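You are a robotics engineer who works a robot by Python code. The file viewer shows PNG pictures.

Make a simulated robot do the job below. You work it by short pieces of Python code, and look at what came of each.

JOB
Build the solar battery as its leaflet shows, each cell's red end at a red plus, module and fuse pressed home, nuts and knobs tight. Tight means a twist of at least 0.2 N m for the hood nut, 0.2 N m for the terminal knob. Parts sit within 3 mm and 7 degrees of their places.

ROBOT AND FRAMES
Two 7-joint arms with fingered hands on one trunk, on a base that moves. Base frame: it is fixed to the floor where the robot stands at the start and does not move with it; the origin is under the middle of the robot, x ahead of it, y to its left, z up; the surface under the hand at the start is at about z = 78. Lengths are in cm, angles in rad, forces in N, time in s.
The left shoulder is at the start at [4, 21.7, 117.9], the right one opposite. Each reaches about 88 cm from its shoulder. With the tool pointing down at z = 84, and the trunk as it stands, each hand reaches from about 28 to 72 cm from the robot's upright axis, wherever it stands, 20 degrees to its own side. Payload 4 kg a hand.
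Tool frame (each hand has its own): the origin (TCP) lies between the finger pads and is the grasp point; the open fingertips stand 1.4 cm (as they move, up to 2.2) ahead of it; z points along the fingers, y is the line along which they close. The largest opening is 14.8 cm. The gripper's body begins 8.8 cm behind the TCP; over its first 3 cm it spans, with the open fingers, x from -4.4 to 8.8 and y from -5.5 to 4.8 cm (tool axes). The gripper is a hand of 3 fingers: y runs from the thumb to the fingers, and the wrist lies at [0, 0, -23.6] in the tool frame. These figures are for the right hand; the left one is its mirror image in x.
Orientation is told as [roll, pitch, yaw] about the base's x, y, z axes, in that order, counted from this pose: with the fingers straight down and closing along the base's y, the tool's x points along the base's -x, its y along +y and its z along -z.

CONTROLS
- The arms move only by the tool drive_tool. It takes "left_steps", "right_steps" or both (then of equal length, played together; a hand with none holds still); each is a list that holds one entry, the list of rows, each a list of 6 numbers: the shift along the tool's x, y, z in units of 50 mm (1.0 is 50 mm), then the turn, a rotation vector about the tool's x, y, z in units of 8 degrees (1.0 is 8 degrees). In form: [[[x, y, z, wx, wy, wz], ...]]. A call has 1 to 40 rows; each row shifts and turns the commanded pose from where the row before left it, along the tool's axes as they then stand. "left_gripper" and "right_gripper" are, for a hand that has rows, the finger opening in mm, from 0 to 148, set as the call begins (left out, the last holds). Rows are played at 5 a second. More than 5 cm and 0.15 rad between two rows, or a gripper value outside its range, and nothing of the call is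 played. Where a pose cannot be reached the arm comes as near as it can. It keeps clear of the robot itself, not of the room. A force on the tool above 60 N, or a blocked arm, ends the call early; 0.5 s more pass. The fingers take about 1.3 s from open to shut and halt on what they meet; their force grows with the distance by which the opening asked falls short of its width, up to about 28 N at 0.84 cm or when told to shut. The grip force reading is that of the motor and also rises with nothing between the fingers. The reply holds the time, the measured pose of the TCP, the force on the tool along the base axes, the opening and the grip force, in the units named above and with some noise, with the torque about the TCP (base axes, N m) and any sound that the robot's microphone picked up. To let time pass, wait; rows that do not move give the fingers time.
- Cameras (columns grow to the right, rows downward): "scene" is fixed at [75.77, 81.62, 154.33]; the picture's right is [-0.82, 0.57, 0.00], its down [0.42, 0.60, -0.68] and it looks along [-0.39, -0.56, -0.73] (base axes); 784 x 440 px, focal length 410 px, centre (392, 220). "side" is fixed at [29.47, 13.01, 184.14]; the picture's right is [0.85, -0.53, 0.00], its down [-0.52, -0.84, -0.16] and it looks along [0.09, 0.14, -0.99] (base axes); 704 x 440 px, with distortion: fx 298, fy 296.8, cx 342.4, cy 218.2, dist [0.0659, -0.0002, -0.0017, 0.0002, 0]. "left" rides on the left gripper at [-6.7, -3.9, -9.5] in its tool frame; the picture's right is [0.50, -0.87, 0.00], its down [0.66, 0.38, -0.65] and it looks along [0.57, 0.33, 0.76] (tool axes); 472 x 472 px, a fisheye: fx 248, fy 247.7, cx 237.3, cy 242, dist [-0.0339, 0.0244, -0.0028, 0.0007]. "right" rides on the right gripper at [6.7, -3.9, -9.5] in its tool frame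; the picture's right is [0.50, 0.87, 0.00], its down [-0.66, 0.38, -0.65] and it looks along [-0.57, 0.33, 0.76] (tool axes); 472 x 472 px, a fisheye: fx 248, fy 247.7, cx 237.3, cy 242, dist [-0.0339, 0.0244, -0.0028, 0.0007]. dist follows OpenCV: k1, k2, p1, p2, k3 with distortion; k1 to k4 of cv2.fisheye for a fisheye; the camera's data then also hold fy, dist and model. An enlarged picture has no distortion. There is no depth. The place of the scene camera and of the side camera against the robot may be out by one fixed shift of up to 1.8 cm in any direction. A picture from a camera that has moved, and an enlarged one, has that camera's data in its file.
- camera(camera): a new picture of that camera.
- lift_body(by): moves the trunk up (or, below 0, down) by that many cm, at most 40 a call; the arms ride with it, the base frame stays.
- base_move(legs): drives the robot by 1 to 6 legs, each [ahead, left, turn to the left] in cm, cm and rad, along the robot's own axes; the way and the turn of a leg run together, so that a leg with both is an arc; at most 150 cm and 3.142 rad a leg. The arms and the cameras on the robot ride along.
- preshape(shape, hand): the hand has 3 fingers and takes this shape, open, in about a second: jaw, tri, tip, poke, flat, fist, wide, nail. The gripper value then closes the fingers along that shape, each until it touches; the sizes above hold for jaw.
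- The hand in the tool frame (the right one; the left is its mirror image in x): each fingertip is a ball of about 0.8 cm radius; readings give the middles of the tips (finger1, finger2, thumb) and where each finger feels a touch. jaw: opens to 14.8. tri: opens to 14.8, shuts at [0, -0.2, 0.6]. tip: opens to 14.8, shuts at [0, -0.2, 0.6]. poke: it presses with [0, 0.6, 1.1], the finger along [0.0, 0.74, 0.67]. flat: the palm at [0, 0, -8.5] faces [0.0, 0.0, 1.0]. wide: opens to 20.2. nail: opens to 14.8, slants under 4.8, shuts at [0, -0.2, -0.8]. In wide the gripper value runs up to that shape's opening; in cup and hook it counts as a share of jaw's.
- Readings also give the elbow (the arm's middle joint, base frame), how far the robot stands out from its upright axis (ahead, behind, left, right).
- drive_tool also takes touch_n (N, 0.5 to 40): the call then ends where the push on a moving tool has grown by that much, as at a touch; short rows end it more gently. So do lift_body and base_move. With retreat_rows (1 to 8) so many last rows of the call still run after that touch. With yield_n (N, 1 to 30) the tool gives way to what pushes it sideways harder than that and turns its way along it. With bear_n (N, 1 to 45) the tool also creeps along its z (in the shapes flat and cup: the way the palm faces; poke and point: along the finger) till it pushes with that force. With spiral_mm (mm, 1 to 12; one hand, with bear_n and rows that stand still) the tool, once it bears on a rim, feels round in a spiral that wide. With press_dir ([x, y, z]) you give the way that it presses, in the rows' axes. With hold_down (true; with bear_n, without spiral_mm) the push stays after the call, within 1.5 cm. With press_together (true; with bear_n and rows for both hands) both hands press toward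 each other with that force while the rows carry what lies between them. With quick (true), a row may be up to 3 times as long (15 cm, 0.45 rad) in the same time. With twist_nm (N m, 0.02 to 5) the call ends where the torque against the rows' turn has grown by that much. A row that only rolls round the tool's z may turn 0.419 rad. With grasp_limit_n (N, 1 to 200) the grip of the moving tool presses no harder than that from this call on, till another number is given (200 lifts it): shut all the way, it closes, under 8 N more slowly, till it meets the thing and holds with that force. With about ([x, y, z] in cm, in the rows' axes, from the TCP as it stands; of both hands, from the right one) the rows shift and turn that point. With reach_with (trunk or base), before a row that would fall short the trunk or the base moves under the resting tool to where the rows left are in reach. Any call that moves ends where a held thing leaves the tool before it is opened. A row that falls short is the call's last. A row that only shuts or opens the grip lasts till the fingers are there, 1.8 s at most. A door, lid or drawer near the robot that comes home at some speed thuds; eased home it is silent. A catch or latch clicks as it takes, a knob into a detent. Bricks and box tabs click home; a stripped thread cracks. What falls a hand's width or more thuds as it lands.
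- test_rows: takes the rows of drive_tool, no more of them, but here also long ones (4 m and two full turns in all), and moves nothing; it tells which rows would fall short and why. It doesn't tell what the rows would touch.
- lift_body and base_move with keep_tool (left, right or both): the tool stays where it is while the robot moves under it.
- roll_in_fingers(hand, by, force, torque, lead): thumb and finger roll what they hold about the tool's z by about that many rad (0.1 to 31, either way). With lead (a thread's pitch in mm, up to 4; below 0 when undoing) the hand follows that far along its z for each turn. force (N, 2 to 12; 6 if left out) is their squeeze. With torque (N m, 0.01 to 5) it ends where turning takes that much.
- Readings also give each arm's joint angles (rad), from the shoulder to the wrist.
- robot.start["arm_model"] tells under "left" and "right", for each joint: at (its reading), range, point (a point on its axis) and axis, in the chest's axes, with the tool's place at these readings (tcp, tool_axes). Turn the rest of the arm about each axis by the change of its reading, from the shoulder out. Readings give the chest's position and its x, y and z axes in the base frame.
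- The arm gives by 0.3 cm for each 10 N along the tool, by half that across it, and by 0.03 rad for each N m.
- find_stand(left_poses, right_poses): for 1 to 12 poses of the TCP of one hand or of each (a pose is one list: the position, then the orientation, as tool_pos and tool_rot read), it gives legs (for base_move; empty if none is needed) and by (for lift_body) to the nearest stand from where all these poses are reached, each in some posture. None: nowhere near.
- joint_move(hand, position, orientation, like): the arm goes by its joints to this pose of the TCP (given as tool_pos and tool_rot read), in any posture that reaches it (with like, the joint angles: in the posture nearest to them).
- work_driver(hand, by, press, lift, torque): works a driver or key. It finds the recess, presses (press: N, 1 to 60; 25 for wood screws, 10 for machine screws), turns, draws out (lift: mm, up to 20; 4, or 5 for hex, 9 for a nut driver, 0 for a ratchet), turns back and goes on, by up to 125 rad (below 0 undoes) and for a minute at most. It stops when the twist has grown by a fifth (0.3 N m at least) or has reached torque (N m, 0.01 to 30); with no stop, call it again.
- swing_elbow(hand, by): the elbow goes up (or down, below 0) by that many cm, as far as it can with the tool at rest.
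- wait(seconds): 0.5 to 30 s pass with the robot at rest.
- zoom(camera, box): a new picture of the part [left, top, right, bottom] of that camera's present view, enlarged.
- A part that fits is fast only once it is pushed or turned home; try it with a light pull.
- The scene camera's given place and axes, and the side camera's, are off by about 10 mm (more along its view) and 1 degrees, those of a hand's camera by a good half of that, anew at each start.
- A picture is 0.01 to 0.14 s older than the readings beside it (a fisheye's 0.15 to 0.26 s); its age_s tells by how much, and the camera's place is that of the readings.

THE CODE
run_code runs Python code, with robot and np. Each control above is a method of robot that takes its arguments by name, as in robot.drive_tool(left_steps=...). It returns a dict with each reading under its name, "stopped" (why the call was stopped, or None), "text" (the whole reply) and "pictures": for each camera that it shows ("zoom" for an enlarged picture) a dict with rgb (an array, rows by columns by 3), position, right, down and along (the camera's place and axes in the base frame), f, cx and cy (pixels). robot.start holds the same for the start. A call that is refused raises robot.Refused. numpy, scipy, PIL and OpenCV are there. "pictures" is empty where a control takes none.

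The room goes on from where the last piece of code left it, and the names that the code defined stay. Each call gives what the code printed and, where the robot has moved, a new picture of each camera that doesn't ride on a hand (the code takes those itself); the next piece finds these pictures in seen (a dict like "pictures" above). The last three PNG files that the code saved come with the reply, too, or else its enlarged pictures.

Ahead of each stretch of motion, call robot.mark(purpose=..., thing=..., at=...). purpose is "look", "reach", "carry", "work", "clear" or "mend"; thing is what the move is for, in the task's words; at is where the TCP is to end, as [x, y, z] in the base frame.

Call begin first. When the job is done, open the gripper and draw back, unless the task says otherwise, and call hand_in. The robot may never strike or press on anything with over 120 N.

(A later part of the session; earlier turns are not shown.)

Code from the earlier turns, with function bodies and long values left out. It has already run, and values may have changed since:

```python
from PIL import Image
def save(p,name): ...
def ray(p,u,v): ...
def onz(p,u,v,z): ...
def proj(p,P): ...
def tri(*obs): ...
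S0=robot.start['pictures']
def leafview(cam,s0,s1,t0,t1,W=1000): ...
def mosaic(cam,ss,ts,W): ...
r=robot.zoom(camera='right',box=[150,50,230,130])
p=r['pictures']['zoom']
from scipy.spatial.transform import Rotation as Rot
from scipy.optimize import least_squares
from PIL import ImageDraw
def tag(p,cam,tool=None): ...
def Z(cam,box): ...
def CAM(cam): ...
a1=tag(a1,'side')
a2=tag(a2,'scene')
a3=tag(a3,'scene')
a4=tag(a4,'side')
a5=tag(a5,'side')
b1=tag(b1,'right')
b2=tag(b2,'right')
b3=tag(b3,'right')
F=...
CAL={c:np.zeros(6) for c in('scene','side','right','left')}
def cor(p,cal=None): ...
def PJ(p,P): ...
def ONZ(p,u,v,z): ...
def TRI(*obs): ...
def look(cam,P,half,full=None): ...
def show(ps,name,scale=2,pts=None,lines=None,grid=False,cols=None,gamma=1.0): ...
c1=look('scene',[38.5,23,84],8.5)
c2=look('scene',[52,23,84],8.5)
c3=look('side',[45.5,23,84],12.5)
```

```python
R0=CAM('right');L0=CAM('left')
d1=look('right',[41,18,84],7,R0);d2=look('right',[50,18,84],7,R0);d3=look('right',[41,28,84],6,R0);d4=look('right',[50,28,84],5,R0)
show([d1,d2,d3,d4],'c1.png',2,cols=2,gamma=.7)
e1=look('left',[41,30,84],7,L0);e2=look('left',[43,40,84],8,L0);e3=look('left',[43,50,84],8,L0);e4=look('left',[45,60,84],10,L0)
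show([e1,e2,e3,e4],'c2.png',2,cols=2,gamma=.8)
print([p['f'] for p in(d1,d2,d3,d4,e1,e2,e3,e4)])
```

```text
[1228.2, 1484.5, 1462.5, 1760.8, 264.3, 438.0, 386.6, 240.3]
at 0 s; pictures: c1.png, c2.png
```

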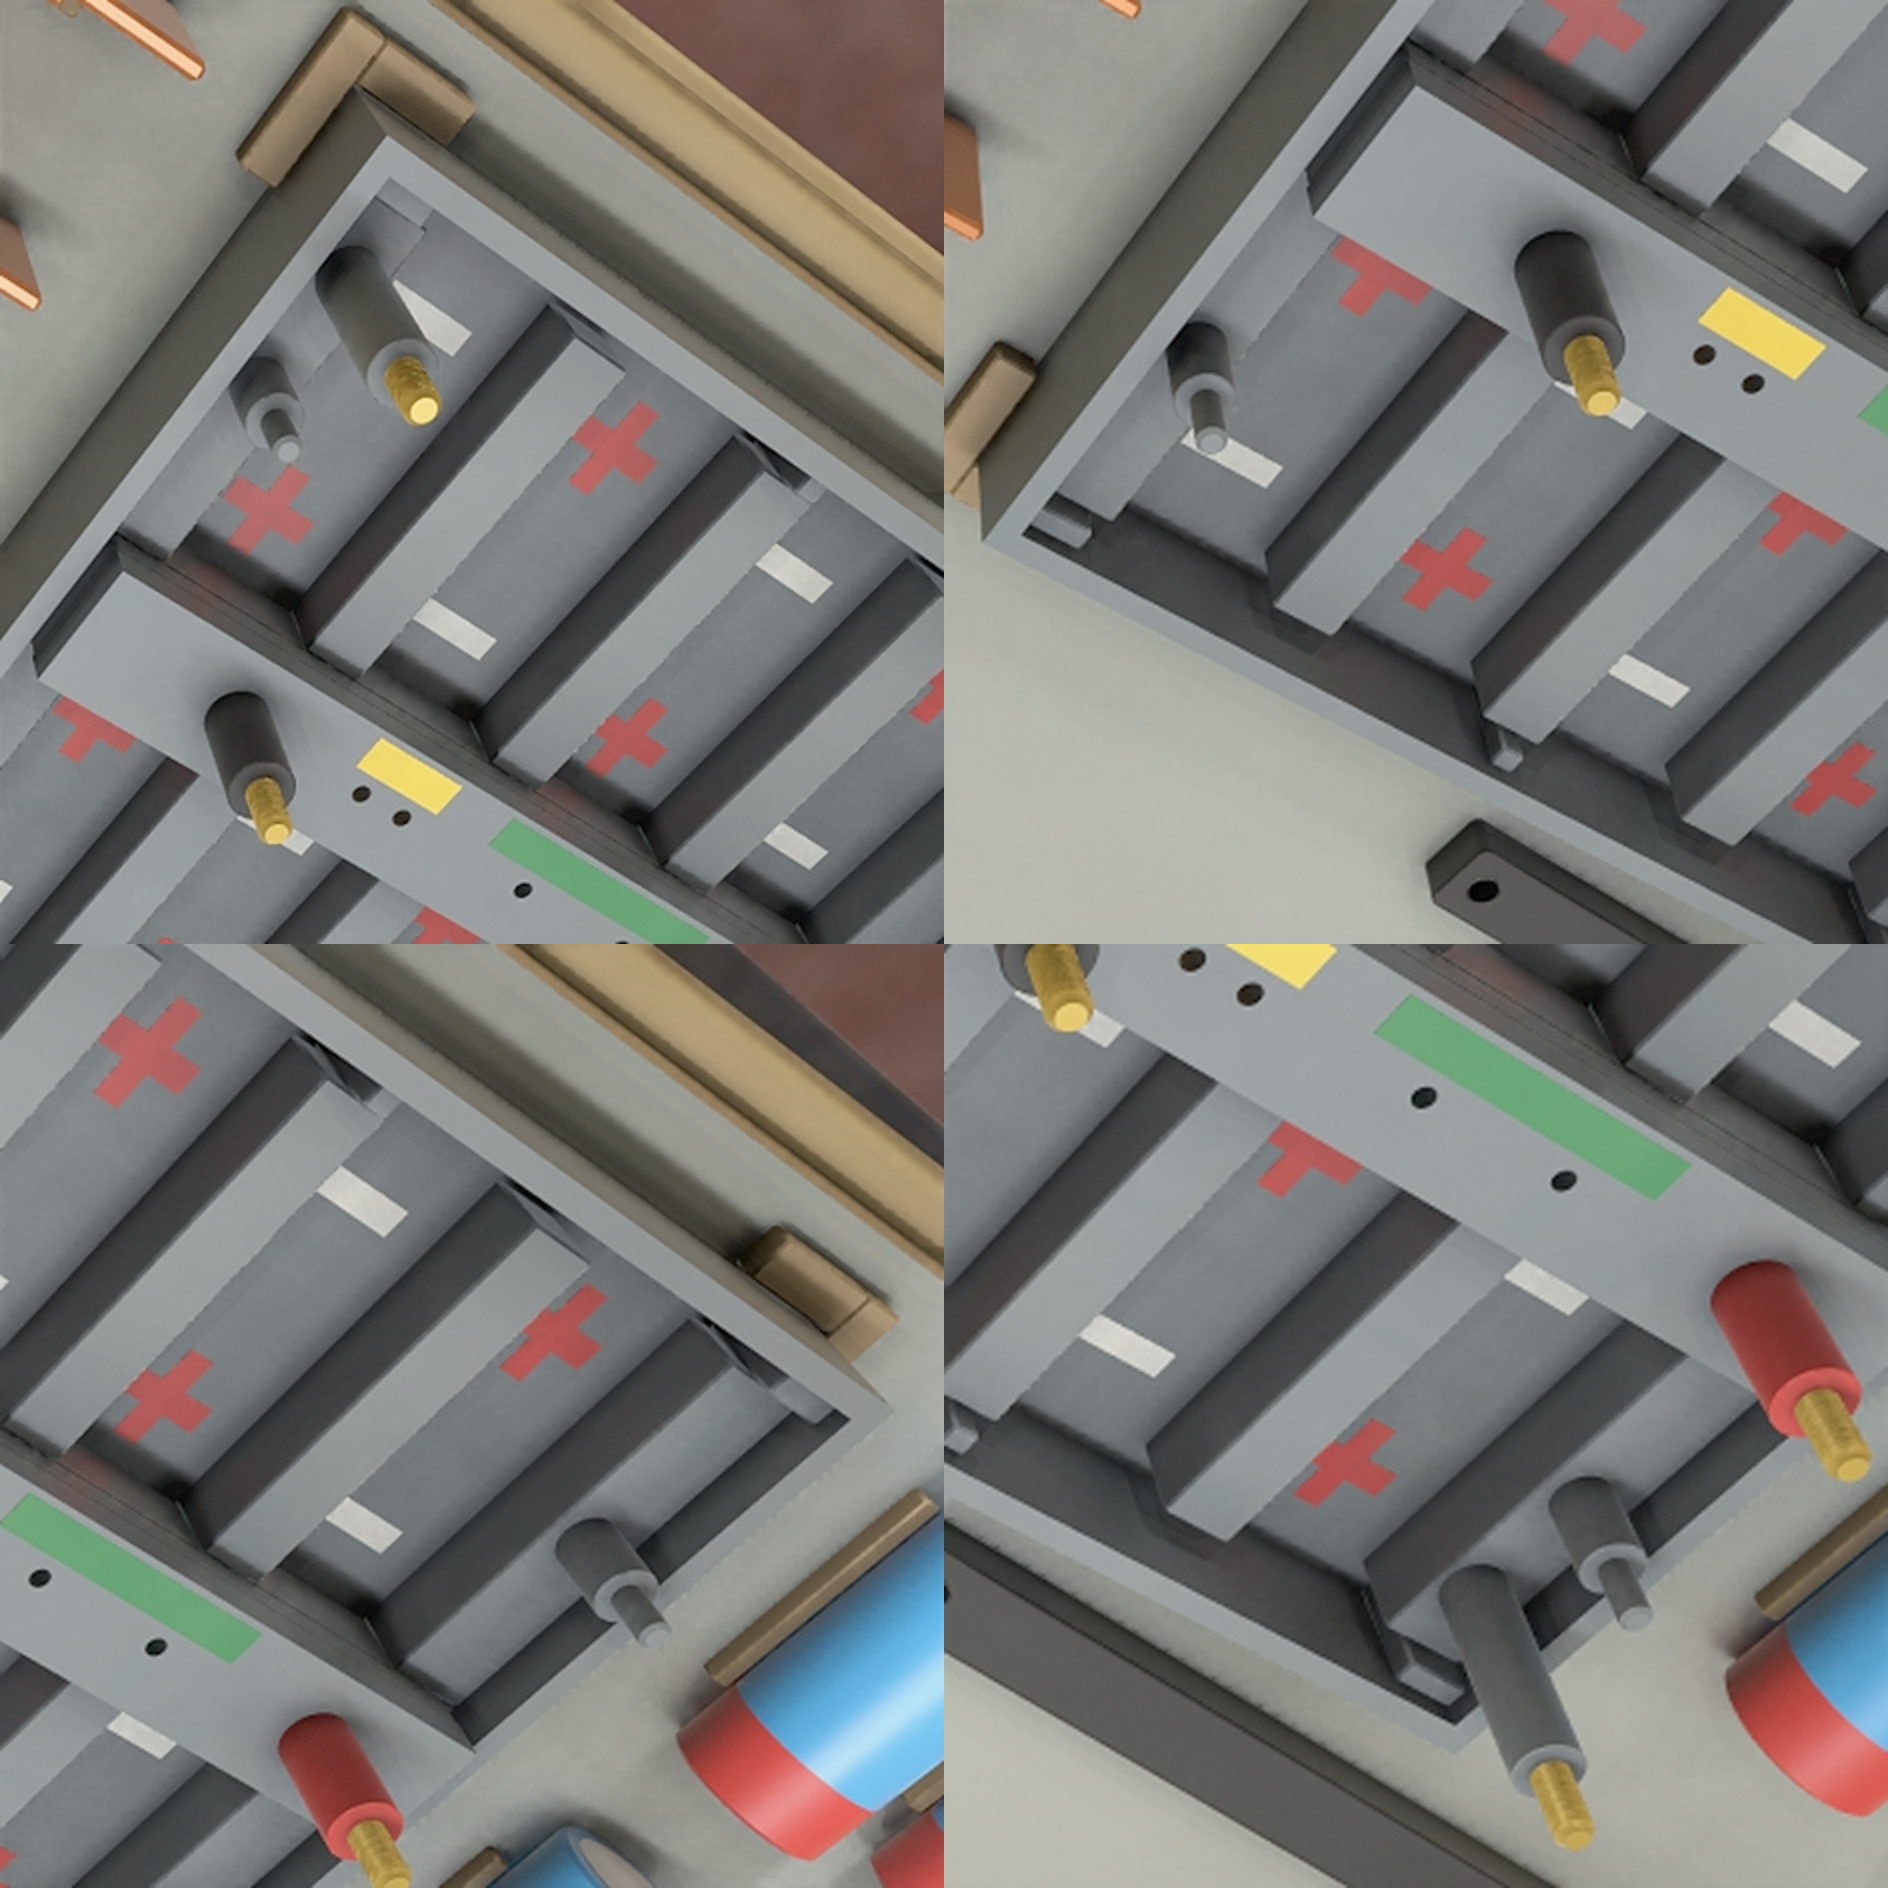

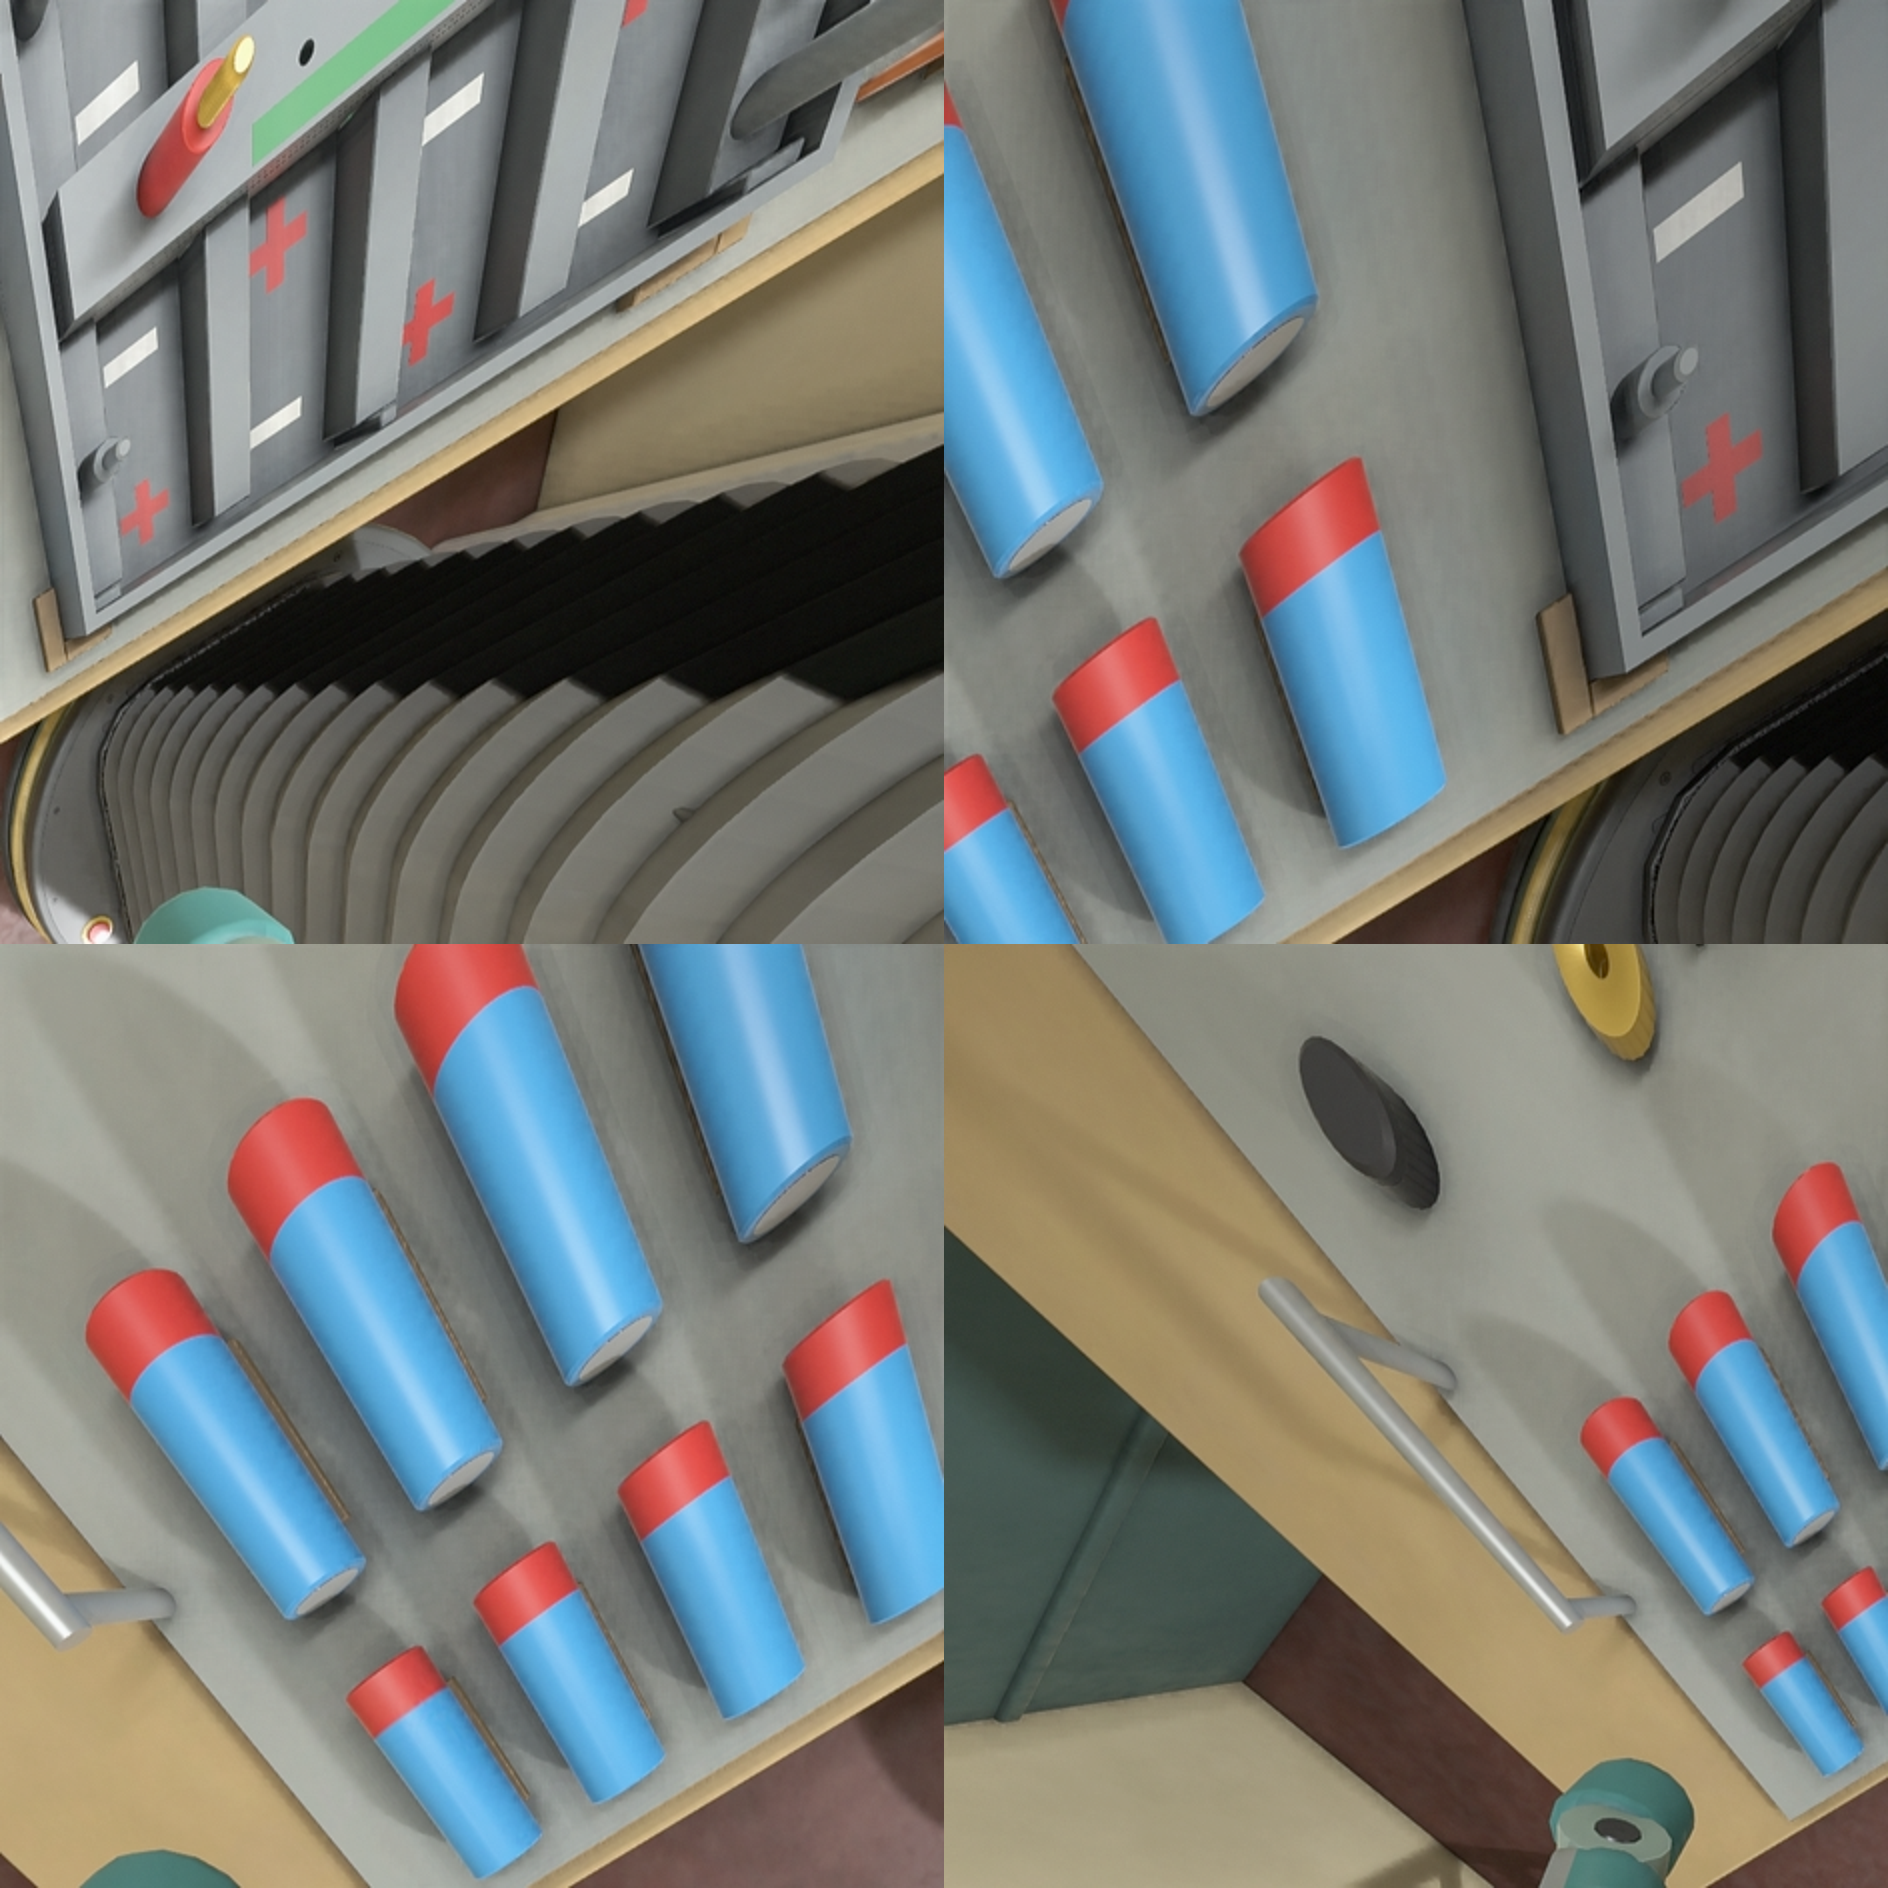

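```python
def show(ps,name,scale=2,pts=None,lines=None,cols=None,gamma=1.0):
    if isinstance(ps,dict): ps=[ps]
    ims=[]
    for p in ps:
        a=p['rgb']
        if gamma!=1: a=(255*(a/255.)**gamma).astype(np.uint8)
        im=Image.fromarray(a).resize((int(a.shape[1]*scale),int(a.shape[0]*scale)),Image.BICUBIC);d=ImageDraw.Draw(im)
        if pts is not None and len(pts):
            for u,v in PJ(p,np.array(pts).reshape(-1,3))*scale:
                d.line([u-4,v,u+4,v],fill=(0,255,0));d.line([u,v-4,u,v+4],fill=(0,255,0))
        if lines is not None:
            for L in lines:
                uv=PJ(p,np.array(L))*scale
                if np.abs(uv).max()<2e4: d.line([tuple(x) for x in uv],fill=(255,0,255))
        ims.append(np.array(im))
    cols=cols or len(ims)
    H=max(i.shape[0] for i in ims);W=max(i.shape[1] for i in ims)
    ims=[np.pad(i,((0,H-i.shape[0]),(0,W-i.shape[1]),(0,0))) for i in ims]
    while len(ims)%cols: ims.append(np.zeros_like(ims[0]))
    Image.fromarray(np.vstack([np.hstack(ims[i:i+cols]) for i in range(0,len(ims),cols)])).save(name)
OBS=[]
def add(p,off,scale=2,**k):
    for n,(u,v) in k.items(): OBS.append((p,n,(u-off[0])/scale,(v-off[1])/scale))
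add(c3,(0,0),NL=(272,272),FR=(1183,577),H1=(663,319),H2=(709.5,395),H3=(765.5,486.5),H4=(783.5,516),n0o=(402,356),n1i=(602,416),n2o=(560,620),n3i=(763,683),f0o=(791,131),f1i=(752,329),f2o=(952,390),f3i=(914,593),
 n0i=(523,286),n1o=(481,488),n2i=(682,549),n3o=(641,755),f0i=(672,200),f1o=(871,260),f2i=(831,461),f3o=(1034,522),red=(604,181),blk=(853,590),sNR=(696,811),pNL=(421,222),pNR=(757,778),pFL=(701,62),pFR=(1039,609))
add(c1,(0,0),H1=(577,672),H2=(509.5,585.5),H3=(431.5,485.5),H4=(406.5,453.5),NL=(1183,737),NR=(618,89),red=(669,664),blk=(317,222),pNR=(461,141),pNL=(951,728),pFR=(46,317),n2o=(731,451),f1i=(437,793),f3i=(218,496),f2o=(136,727))
add(c2,(0,0),FR=(459,139),FL=(940,843),sFL=(989,594),pFL=(1106,637),pFR=(666,36),H1=(1173,373),H2=(1108,290),H3=(1034,194),H4=(1010,163.5),red=(1261,366))
add(d1,(0,0),NR=(388,136),sNR=(424,410),pNR=(287,448),blk=(277,832),H4=(361,794),H3=(401.5,818),H2=(523,890.5),n3i=(268,511),n2o=(614,448),n1i=(627,736))
add(d2,(944,0),FR=(982,541),pFR=(1211,439),blk=(1603,402),H4=(1704,355.5),H3=(1752.5,384),f2o=(1446,570),f0o=(1833,780))
add(d3,(0,944),NL=(893,1412),pNL=(654,1634),H2=(39.5,1578),H1=(156,1647),n2o=(147,1052),n0o=(554,1333),n1i=(165,1396))
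add(d4,(944,944),FL=(1457,1753),sFL=(1577,1836),pFL=(1635,1616),red=(1851,1468),H1=(1563.5,1181),H2=(1423.5,1098),H3=(1250,994.5),H4=(1192,960),blk=(1071,1016),f0o=(1347,1463))
add(e1,(0,0),H1=(307,52),red=(243,54),NL=(81,638),NR=(833,160),pNL=(123,447),n0o=(144,511),n1i=(278,245),n2o=(426,321))
add(e2,(944,0),NL=(1626,672),pNL=(1687,360),n0o=(1722,467))
MP=dict(x=45.5,y=23.2,z=82,yaw=-.03,A=8.7,B=10.2,zr=2.4,h1=3.3,h2=.8,h3=-2.2,h4=-3.2,zs=3,ry=6.7,by=-6.3,zt=6.5,sx=6.9,sy=9,zt2=6.5,px=4.5,py=9,zp=4.5,ci=2.8,co=6.3,pit=4.5)
def cpts(m):
    P={}
    for n,sx in(('N',-1),('F',1)):
        for l,sy in(('L',1),('R',-1)):
            P[n+l]=(sx*m['A'],sy*m['B'],m['zr']);P['p'+n+l]=(sx*m['px'],sy*m['py'],m['zp'])
        for k in range(4):
            for io in'io': P[n.lower()+str(k)+io]=(sx*m['c'+io],(1.5-k)*m['pit'],0)
    for i in'1234':P['H'+i]=(0,m['h'+i],m['zs'])
    P['red']=(0,m['ry'],m['zt']);P['blk']=(0,m['by'],m['zt'])
    P['sFL']=(m['sx'],m['sy'],m['zt2']);P['sNR']=(-m['sx'],-m['sy'],m['zt2'])
    return P
def C2B(P,m=None):
    m=m or MP
    return np.asarray(P,float)@Rot.from_euler('z',m['yaw']).as_matrix().T+np.array([m['x'],m['y'],m['z']])
def B2C(P,m=None):
    m=m or MP
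    return (np.asarray(P,float)-np.array([m['x'],m['y'],m['z']]))@Rot.from_euler('z',m['yaw']).as_matrix()
FREE={}
CAMS=['scene','side','right','left']
def BA(verbose=True):
    global MP
    keys=list(MP);fk=list(FREE)
    pics={}
    for p,n,u,v in OBS: pics.setdefault(id(p),(p,[]))[1].append((n,u,v))
    def unpack(x):
        m=dict(zip(keys,x[:len(keys)]));i=len(keys)
        cal={c:x[i+6*j:i+6*j+6] for j,c in enumerate(CAMS)};i+=24
        fr={k:x[i+3*j:i+3*j+3] for j,k in enumerate(fk)}
        return m,cal,fr
    def res(x,det=False):
        m,cal,fr=unpack(x);cp=cpts(m);P={k:C2B(v,m) for k,v in cp.items()};P.update(fr);r=[];D=[]
        for p,ob in pics.values():
            q=cor(p,cal);X=np.array([P[n] for n,_,_ in ob]);e=proj(q,X)-np.array([(u,v) for _,u,v in ob])
            r.append((e/0.7).ravel())
            if det: D+=[(p['cam'],n,e[i]) for i,(n,_,_) in enumerate(ob)]
        for c in CAMS:
            s=np.array([1.1,1.1,1.5,.012,.012,.012]) if c in('scene','side') else np.array([.35,.35,.45,.006,.006,.006])
            r.append(cal[c]/s)
        return D if det else np.concatenate(r)
    x0=np.concatenate([[MP[k] for k in keys]]+[CAL[c] for c in CAMS]+[FREE[k] for k in fk])
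    s=least_squares(res,x0,x_scale='jac')
    MP,cal,fr=unpack(s.x);CAL.update(cal);FREE.update(fr)
    if verbose:
        print({k:round(float(v),3) for k,v in MP.items()})
        for c in CAMS:print(c,CAL[c])
        D=res(s.x,True);print('rms',np.sqrt(np.mean([e@e for _,_,e in D])),[(c,n,e.round(1)) for c,n,e in D if e@e>3])
        cov=np.linalg.pinv(s.jac.T@s.jac);print('sd',np.sqrt(np.diag(cov))[:4])
BA()
```

```text
{'x': 45.996, 'y': 23.935, 'z': 79.966, 'yaw': -0.027, 'A': 8.948, 'B': 10.433, 'zr': 2.475, 'h1': 3.457, 'h2': 0.891, 'h3': -2.16, 'h4': -3.148, 'zs': 3.091, 'ry': 7.086, 'by': -6.102, 'zt': 6.902, 'sx': 6.789, 'sy': 9.056, 'zt2': 6.88, 'px': 4.627, 'py': 9.148, 'zp': 4.184, 'ci': 2.581, 'co': 6.694, 'pit': 4.54}
scene [ 0.812 -0.811 -1.346 -0.029 -0.008 -0.012]
side [-0.198 -1.115  0.352 -0.008 -0.005 -0.001]
right [-0.038 -0.262  0.337  0.001 -0.002  0.003]
left [ 0.037  0.066 -0.377  0.01   0.002  0.003]
rms 0.6440543642762363 [('left', 'NL', array([ 2.3, -1.9]))]
sd [0.261 0.248 0.444 0.004]
at 0 s; pictures: none, as the robot has not moved
```

```python
s1=look('scene',[43,5,81.5],6.5); s2=look('side',[43,5,81.5],8); s3=look('right',[39,5,81.5],5.5,R0); s4=look('right',[47,5,81.5],6,R0)
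show(s1,'c1.png',2);show(s2,'c2.png',2);show([s3,s4],'c3.png',2)
```

```text
at 0 s; pictures: c1.png, c2.png, c3.png
```

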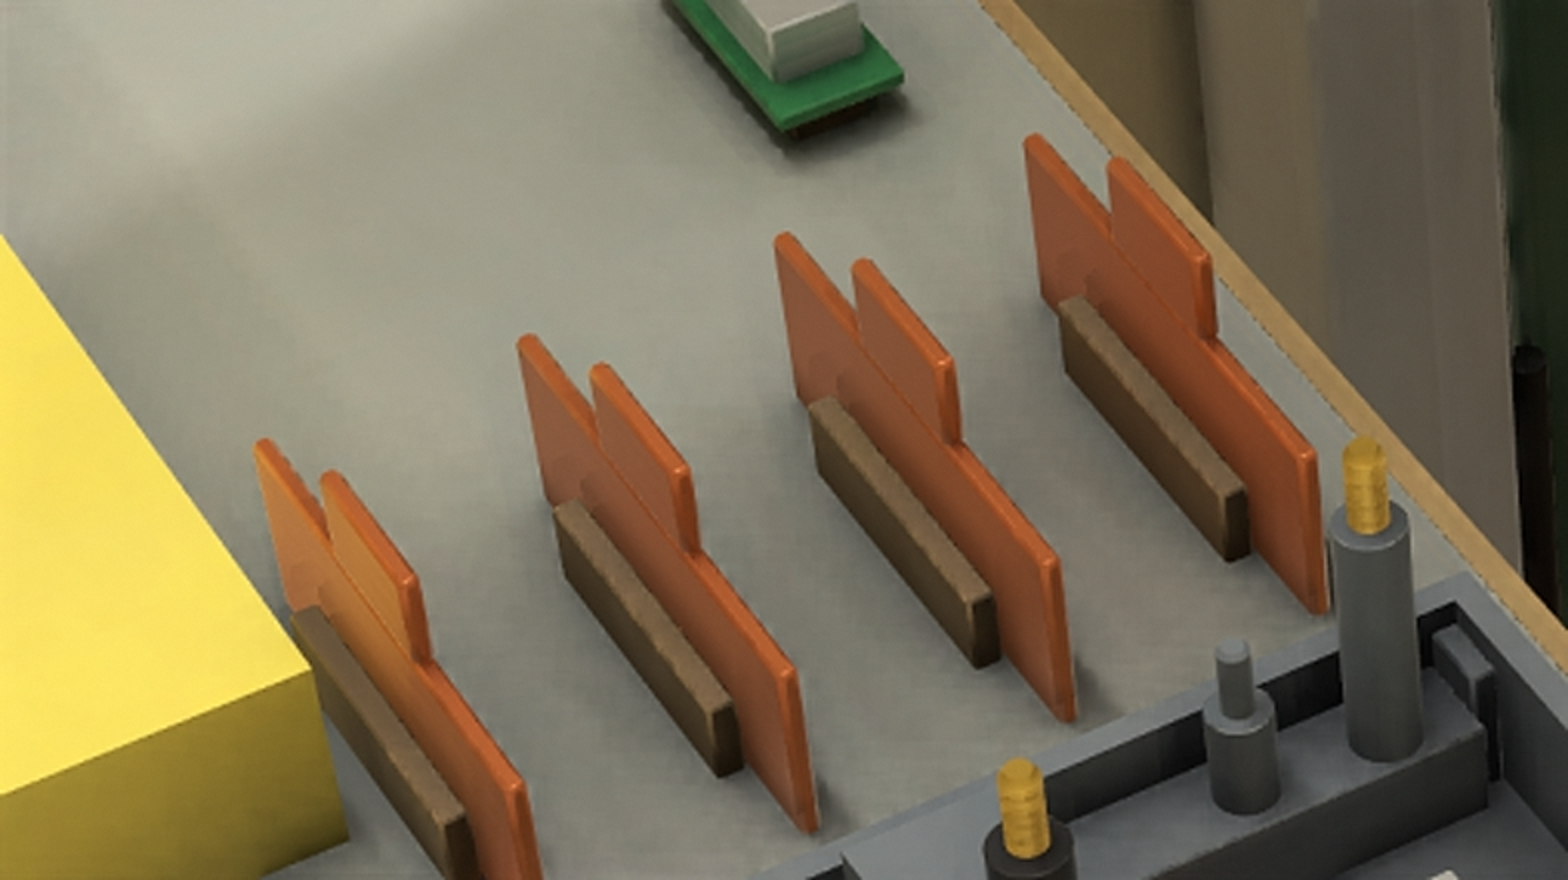

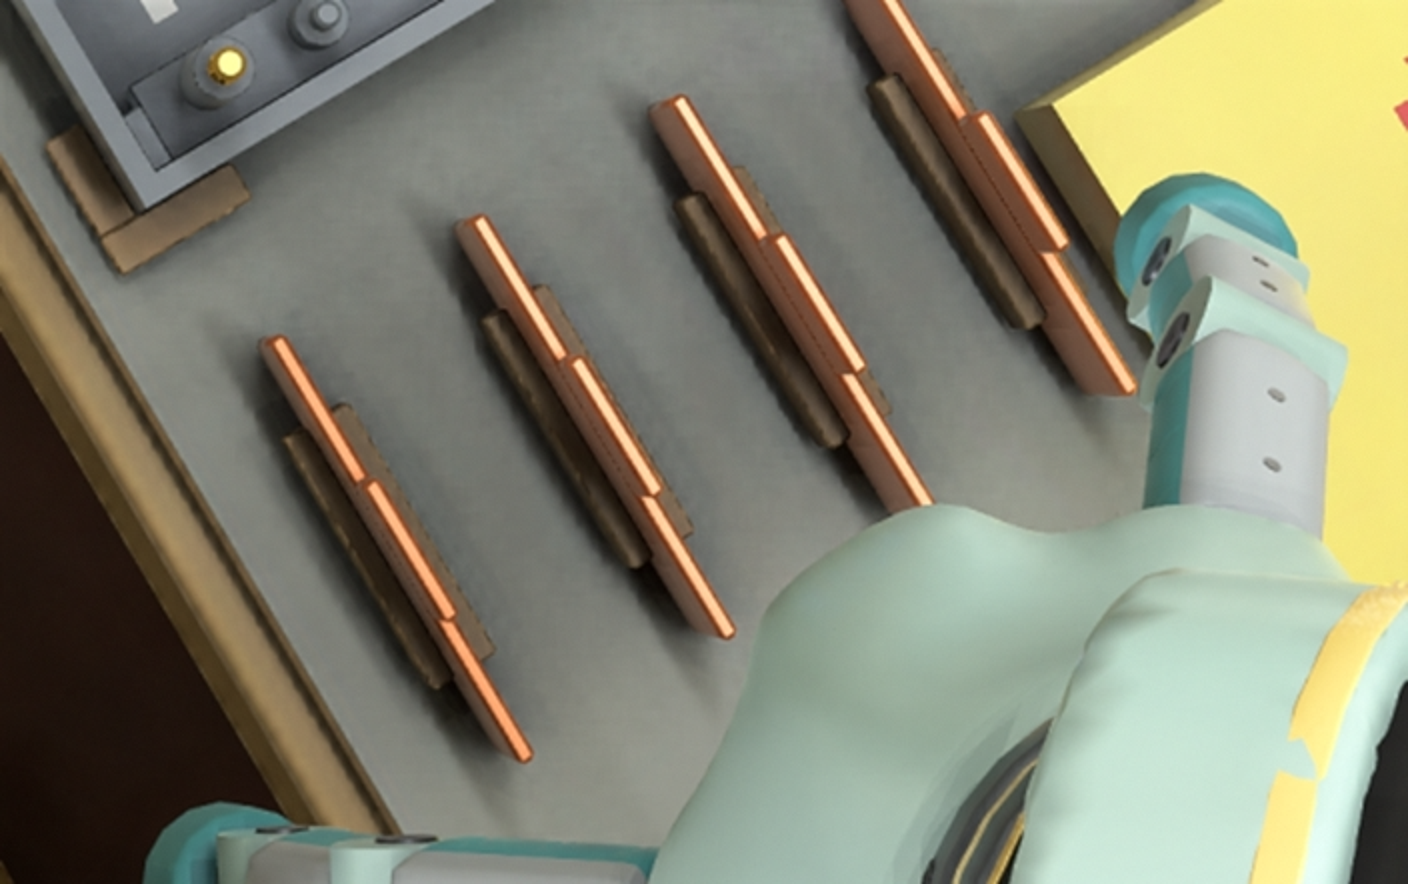

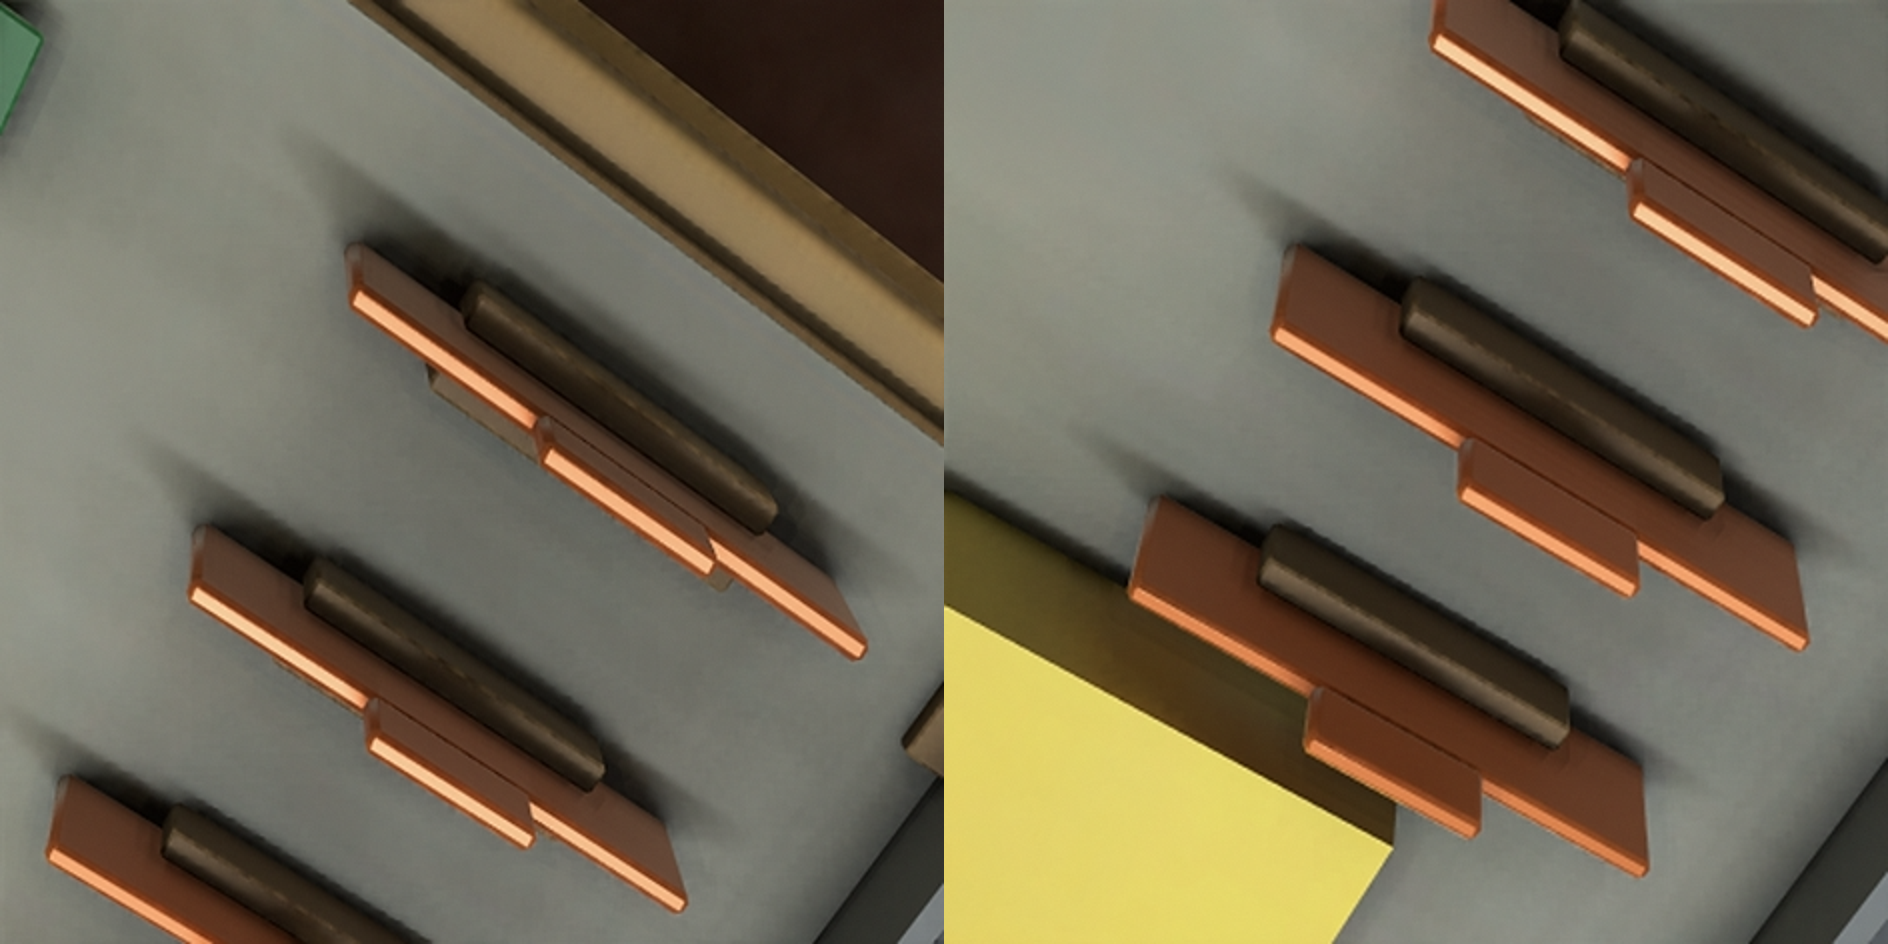

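```python
add(s1,(0,0),s0b=(1033,137),s0tb=(1116,160),s0ta=(1203,258),s0a=(1309,451),s1b=(784,235),s1tb=(862,261),s1ta=(946,361),s1a=(1050,560),s2b=(526,337),s2tb=(600,367),s2ta=(682,469),s2a=(787,672),s3b=(264,441),s3tb=(331,474),s3ta=(409,578),s3a=(515,786))
add(s2,(0,0),s0a=(277,338),s0ta=(373,483),s0tb=(450,617),s0b=(527,759),s1a=(479,217),s1ta=(577,359),s1tb=(654,492),s1b=(729,635),s2a=(680,97),s2ta=(781,237),s2tb=(859,369),s3ta=(984,115),s3tb=(1062,247),s3b=(1132,391),sNR=(230,64),NR=(143,208))
add(s3,(0,0),s0b=(354,296),s0tb=(546,455),s0ta=(712,570),s0a=(863,654),s1b=(193,594),s1tb=(371,742),s1ta=(533,843),s1a=(684,907),s2b=(50,853))
add(s4,(944,0),s2b=(1275,334),s2tb=(1461,492),s2ta=(1636,591),s2a=(1806,645),s3b=(1132,592),s3tb=(1307,746),s3ta=(1478,833),s3a=(1646,872))
def initfree():
    cp=cpts(MP)
    for n in {o[1] for o in OBS}:
        if n not in cp and n not in FREE:
            FREE[n]=TRI(*[(p,u,v) for p,m,u,v in OBS if m==n])[0]
initfree();BA()
for k in sorted(FREE):print(k,FREE[k])
# ---- motion helpers
R00=np.diag([-1.,1,-1])
def RM(rpy): return Rot.from_euler('xyz',rpy).as_matrix()@R00
def RPY(R): return Rot.from_matrix(R@R00).as_euler('xyz')
def down(yaw): return RM([0,0,yaw])
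ST=dict(robot.start)
def pose(h,s=None):
    s=s or ST
    return np.array(s[h+'_tool_pos'],float),RM(s[h+'_tool_rot'])
CMD={h:pose(h) for h in('left','right')}
def rows_between(P0,R0_,wps):
    rows=[];P,R=P0,R0_
    for P1,R1 in wps:
        rows.append(list(R.T@(P1-P)/5)+list(Rot.from_matrix(R.T@R1).as_rotvec()/np.radians(8)));P,R=P1,R1
    return [[float(x) for x in r] for r in rows]
def seg(P0,Ra,P1,Rb,step=3.5,astep=.13,n=None,rv=None):
    P0=np.array(P0,float);P1=np.array(P1,float)
    rv=Rot.from_matrix(Rb@Ra.T).as_rotvec() if rv is None else np.array(rv,float)
    n=n or max(1,int(np.ceil(max(np.linalg.norm(P1-P0)/step,np.linalg.norm(rv)/astep))))
    return [(P0+(P1-P0)*t,Rot.from_rotvec(rv*t).as_matrix()@Ra) for t in np.arange(1,n+1)/n]
P,R=CMD['right']
w=seg(P,R,[37.6,6,90],down(np.pi/2))+seg([37.6,6,90],down(np.pi/2),[37.6,6,83],down(np.pi/2))
w+=seg(*w[-1],[38,28,90],down(np.pi/2));w+=seg(*w[-1],[54,28,84],down(np.pi/2))
print(len(w),robot.test_rows(right_steps=[rows_between(P,R,w)])['text'])
```

```text
{'x': 46.016, 'y': 23.942, 'z': 80.051, 'yaw': -0.027, 'A': 8.942, 'B': 10.426, 'zr': 2.468, 'h1': 3.454, 'h2': 0.887, 'h3': -2.162, 'h4': -3.151, 'zs': 3.082, 'ry': 7.084, 'by': -6.103, 'zt': 6.882, 'sx': 6.785, 'sy': 9.061, 'zt2': 6.861, 'px': 4.622, 'py': 9.145, 'zp': 4.174, 'ci': 2.579, 'co': 6.685, 'pit': 4.536}
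scene [ 0.994 -0.709 -1.31  -0.028 -0.01  -0.012]
side [-0.226 -0.903  0.531 -0.005 -0.004 -0.001]
right [-0.057 -0.258  0.344  0.    -0.002  0.004]
left [ 0.021  0.079 -0.407  0.011  0.002  0.004]
rms 0.720417085494881 [('left', 'NL', array([ 2.3, -1.9])), ('side', 'NR', array([ 1.8, -0.1]))]
sd [0.261 0.247 0.437 0.004]
s0a [37.48  10.632 82.773]
s0b [37.265  2.292 82.675]
s0ta [37.415  7.769 84.301]
s0tb [37.344  5.154 84.257]
s1a [41.624 10.52  82.742]
s1b [41.403  2.203 82.705]
s1ta [41.535  7.668 84.318]
s1tb [41.468  5.048 84.259]
s2a [45.755 10.415 82.709]
s2b [45.55   2.082 82.683]
s2ta [45.663  7.549 84.289]
s2tb [45.613  4.93  84.23 ]
s3a [49.885 10.309 82.7  ]
s3b [49.672  1.959 82.672]
s3ta [49.8    7.443 84.31 ]
s3tb [49.753  4.82  84.245]
27 right hand would fall short: row 21, 22, 23, 24, 25, 26, 27 (row 21: joint 2 at its end (1 is at the shoulder); short by 1.2 cm and 0.0 rad; no clear posture reaches the last pose from here; it does with the base 14.1 cm ahead and 14.1 to the left; it does with the tool turned by [0.367, -0.367, 0.0] rad about the base axes; with reach_with the robot looks for a place from which the rows are in reach)
right fingertips at the last pose, as now bent (base frame): [[49.8, 20.8, 83.6], [49.9, 35.0, 83.6], [62.2, 27.9, 83.6]]
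at 0 s; pictures: scene, side
```

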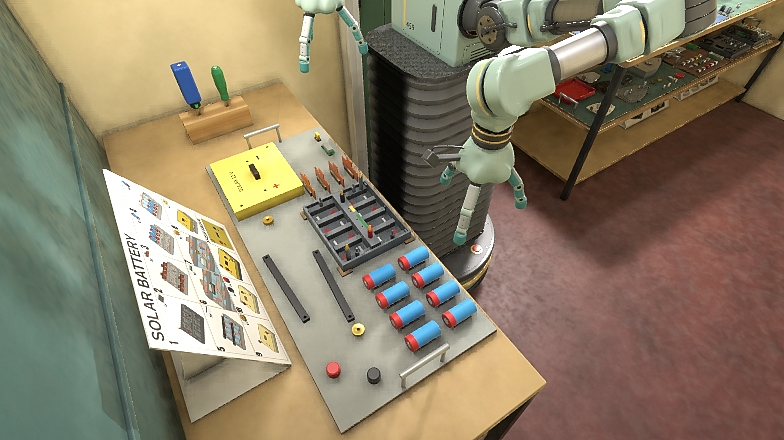

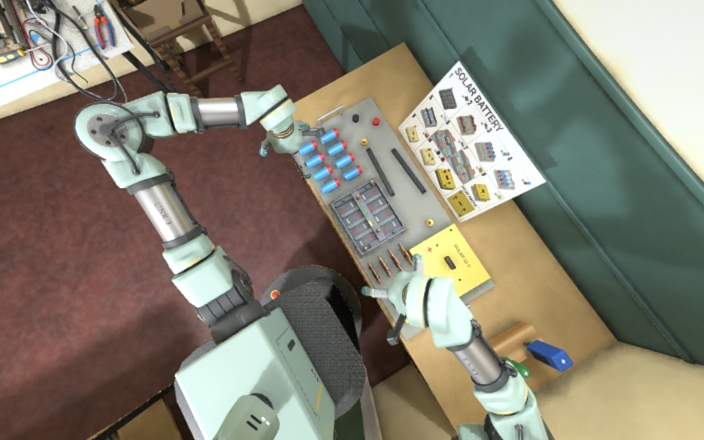

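```python
AM=robot.start['arm_model']
def FK(h,q):
    m=AM[h];R=np.eye(3);t=np.zeros(3);pts=[];axs=[]
    for i in range(7):
        a=np.array(m['axis'][i]);a=a/np.linalg.norm(a);p=np.array(m['point'][i])
        pts.append(R@p+t);axs.append(R@a)
        Ri=Rot.from_rotvec(a*(q[i]-m['at'][i])).as_matrix()
        t=t+R@(p-Ri@p);R=R@Ri
    return R@np.array(m['tcp'])+t,R@np.array(m['tool_axes']).T,np.array(pts),np.array(axs)
def IK(h,P,Rt,q0,chest):
    lo,hi=np.array(AM[h]['range']).T;lo=lo+.06;hi=hi-.06
    def f(q):
        p,R,_,_=FK(h,q);return np.concatenate([p+chest-P,20*Rot.from_matrix(R@Rt.T).as_rotvec(),.03*(q-q0)])
    s=least_squares(f,np.clip(q0,lo+1e-3,hi-1e-3),bounds=(lo,hi),max_nfev=60)
    return s.x,np.linalg.norm(s.fun[:6])
ch=np.array(robot.start['chest position'])
for h in('left','right'):
    print(h)
    for by in(0,12,20):
      for dz in (0,-8):
        out=[]
        for P in([38,28,84],[54,28,84],[38,19,84],[54,19,84],[37.5,6,84],[38,-13,82],[58,-4,86],[39,57,82],[65,57,82],[66,35,81],[63,10,81],[53,33,87]):
            q,e=IK(h,np.array(P,float),down(np.pi/2),np.array(AM[h]['at']),ch+[0,by,dz]);out.append(round(float(e),1))
        print(by,dz,out)
L=[[37.5,6,84],[38,28,84],[54,28,84],[39,57,82],[65,57,82],[66,35,81]]
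print(robot.find_stand(left_poses=[p+[0,0,1.57] for p in L]+[[38,-13,82,0,0,1.57],[58,-4,86,0,0,1.57]])['text'])
print(robot.find_stand(left_poses=[p+[0,0,1.57] for p in L[1:]],right_poses=[p+[0,0,1.57] for p in L[:3]]+[[38,-13,82,0,0,1.57],[58,-4,86,0,0,1.57]])['text'])
```

```text
left
0 0 [0.0, 4.9, 3.6, 8.4, 11.3, 25.6, 21.9, 0.0, 11.8, 11.8, 18.4, 1.4]
0 -8 [0.0, 1.2, 0.0, 4.8, 7.8, 22.1, 18.8, 0.0, 8.2, 7.8, 14.6, 0.0]
12 0 [5.3, 9.8, 10.7, 14.6, 19.5, 34.9, 30.2, 0.0, 10.1, 14.6, 25.0, 5.5]
12 -8 [1.5, 6.2, 7.2, 11.1, 16.1, 31.5, 27.2, 0.0, 6.3, 10.7, 21.4, 2.5]
20 0 [10.1, 14.0, 16.0, 19.5, 25.4, 41.3, 36.1, 0.0, 10.4, 17.6, 30.1, 9.4]
20 -8 [6.5, 10.6, 12.6, 16.1, 22.1, 38.1, 33.2, 0.0, 6.6, 13.8, 26.6, 6.4]
right
0 0 [4.4, 7.2, 0.0, 2.0, 0.0, 0.0, 0.0, 24.9, 30.4, 16.0, 2.5, 9.8]
0 -8 [4.3, 6.8, 0.0, 1.7, 0.0, 0.0, 0.0, 24.7, 29.6, 15.3, 1.8, 9.6]
12 0 [0.0, 0.5, 0.0, 0.0, 0.0, 0.0, 0.0, 16.0, 21.9, 9.5, 0.0, 2.6]
12 -8 [0.0, 0.1, 0.0, 0.0, 0.0, 0.0, 0.0, 15.8, 21.1, 8.8, 0.0, 2.4]
20 0 [0.0, 0.0, 0.0, 0.0, 0.0, 0.0, 0.0, 10.4, 16.7, 6.0, 0.0, 0.0]
20 -8 [0.0, 0.0, 0.0, 0.0, 0.0, 0.0, 0.0, 10.3, 16.0, 5.3, 0.0, 0.0]
legs: [[0.0, 22.5, 0.0], [0.0, 0.0, -1.047]]
by: 10.0
legs: None
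by: None
at 0 s; pictures: scene, side
```

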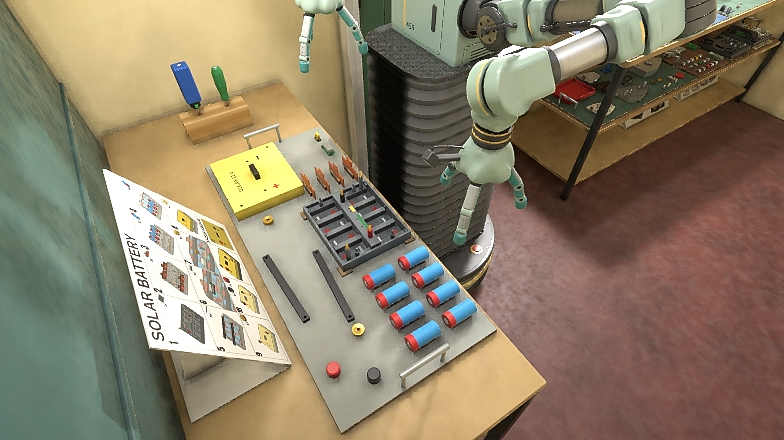

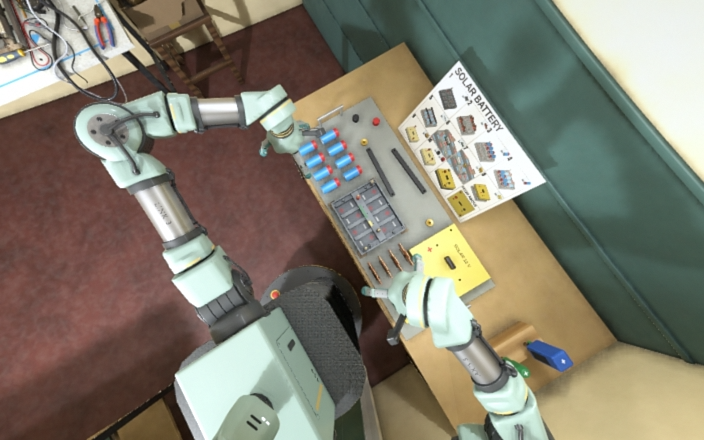

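```python
rng=np.random.default_rng(0)
def allIK(h,P,Rt,chest,n=14):
    lo,hi=np.array(AM[h]['range']).T;out=[]
    for i in range(n):
        q,e=IK(h,np.array(P,float),Rt,rng.uniform(lo,hi),chest)
        if e<.05: out.append(q)
    return out
for q in allIK('left',[46,24,86],down(0),ch+[0,16,0],30): print(q.round(2),(FK('left',q)[2][3]+ch+[0,16,0]).round(0))
print(FK('left',AM['left']['at'])[2]);print(FK('right',AM['right']['at'])[2])
```

```text
[ 1.23  0.43 -1.37  1.81 -2.57  2.09 -0.95] [ 37.  50. 107.]
[ 1.34  0.44 -1.52  1.81 -2.4   1.91 -0.82] [ 37.  51. 110.]
[ 1.3   0.44 -1.47  1.81  1.98 -1.97 -2.71] [ 37.  50. 109.]
[ 1.78  0.32 -2.17  1.81 -1.8   1.19 -0.5 ] [ 39.  47. 124.]
[ 1.04  0.37 -1.1   1.81  2.08 -2.46 -2.51] [ 35.  48. 102.]
[ 1.16  0.42 -1.28  1.81 -2.68  2.2  -1.04] [ 36.  50. 105.]
[[ 3.58 14.4   0.12]
 [ 3.58 21.41  0.14]
 [ 3.83 31.29  4.88]
 [ 7.38 54.46 15.51]
 [16.64 54.44 14.03]
 [33.88 48.93  8.62]
 [33.92 48.94  3.12]]
[[  3.58 -14.88   0.06]
 [  3.58 -21.9    0.05]
 [ 13.79 -23.93   3.46]
 [ 37.91 -25.79  12.28]
 [ 39.62 -17.06  15.24]
 [ 37.33   1.28  19.18]
 [ 37.36   1.3   13.68]]
at 0 s; pictures: none, as the robot has not moved
```

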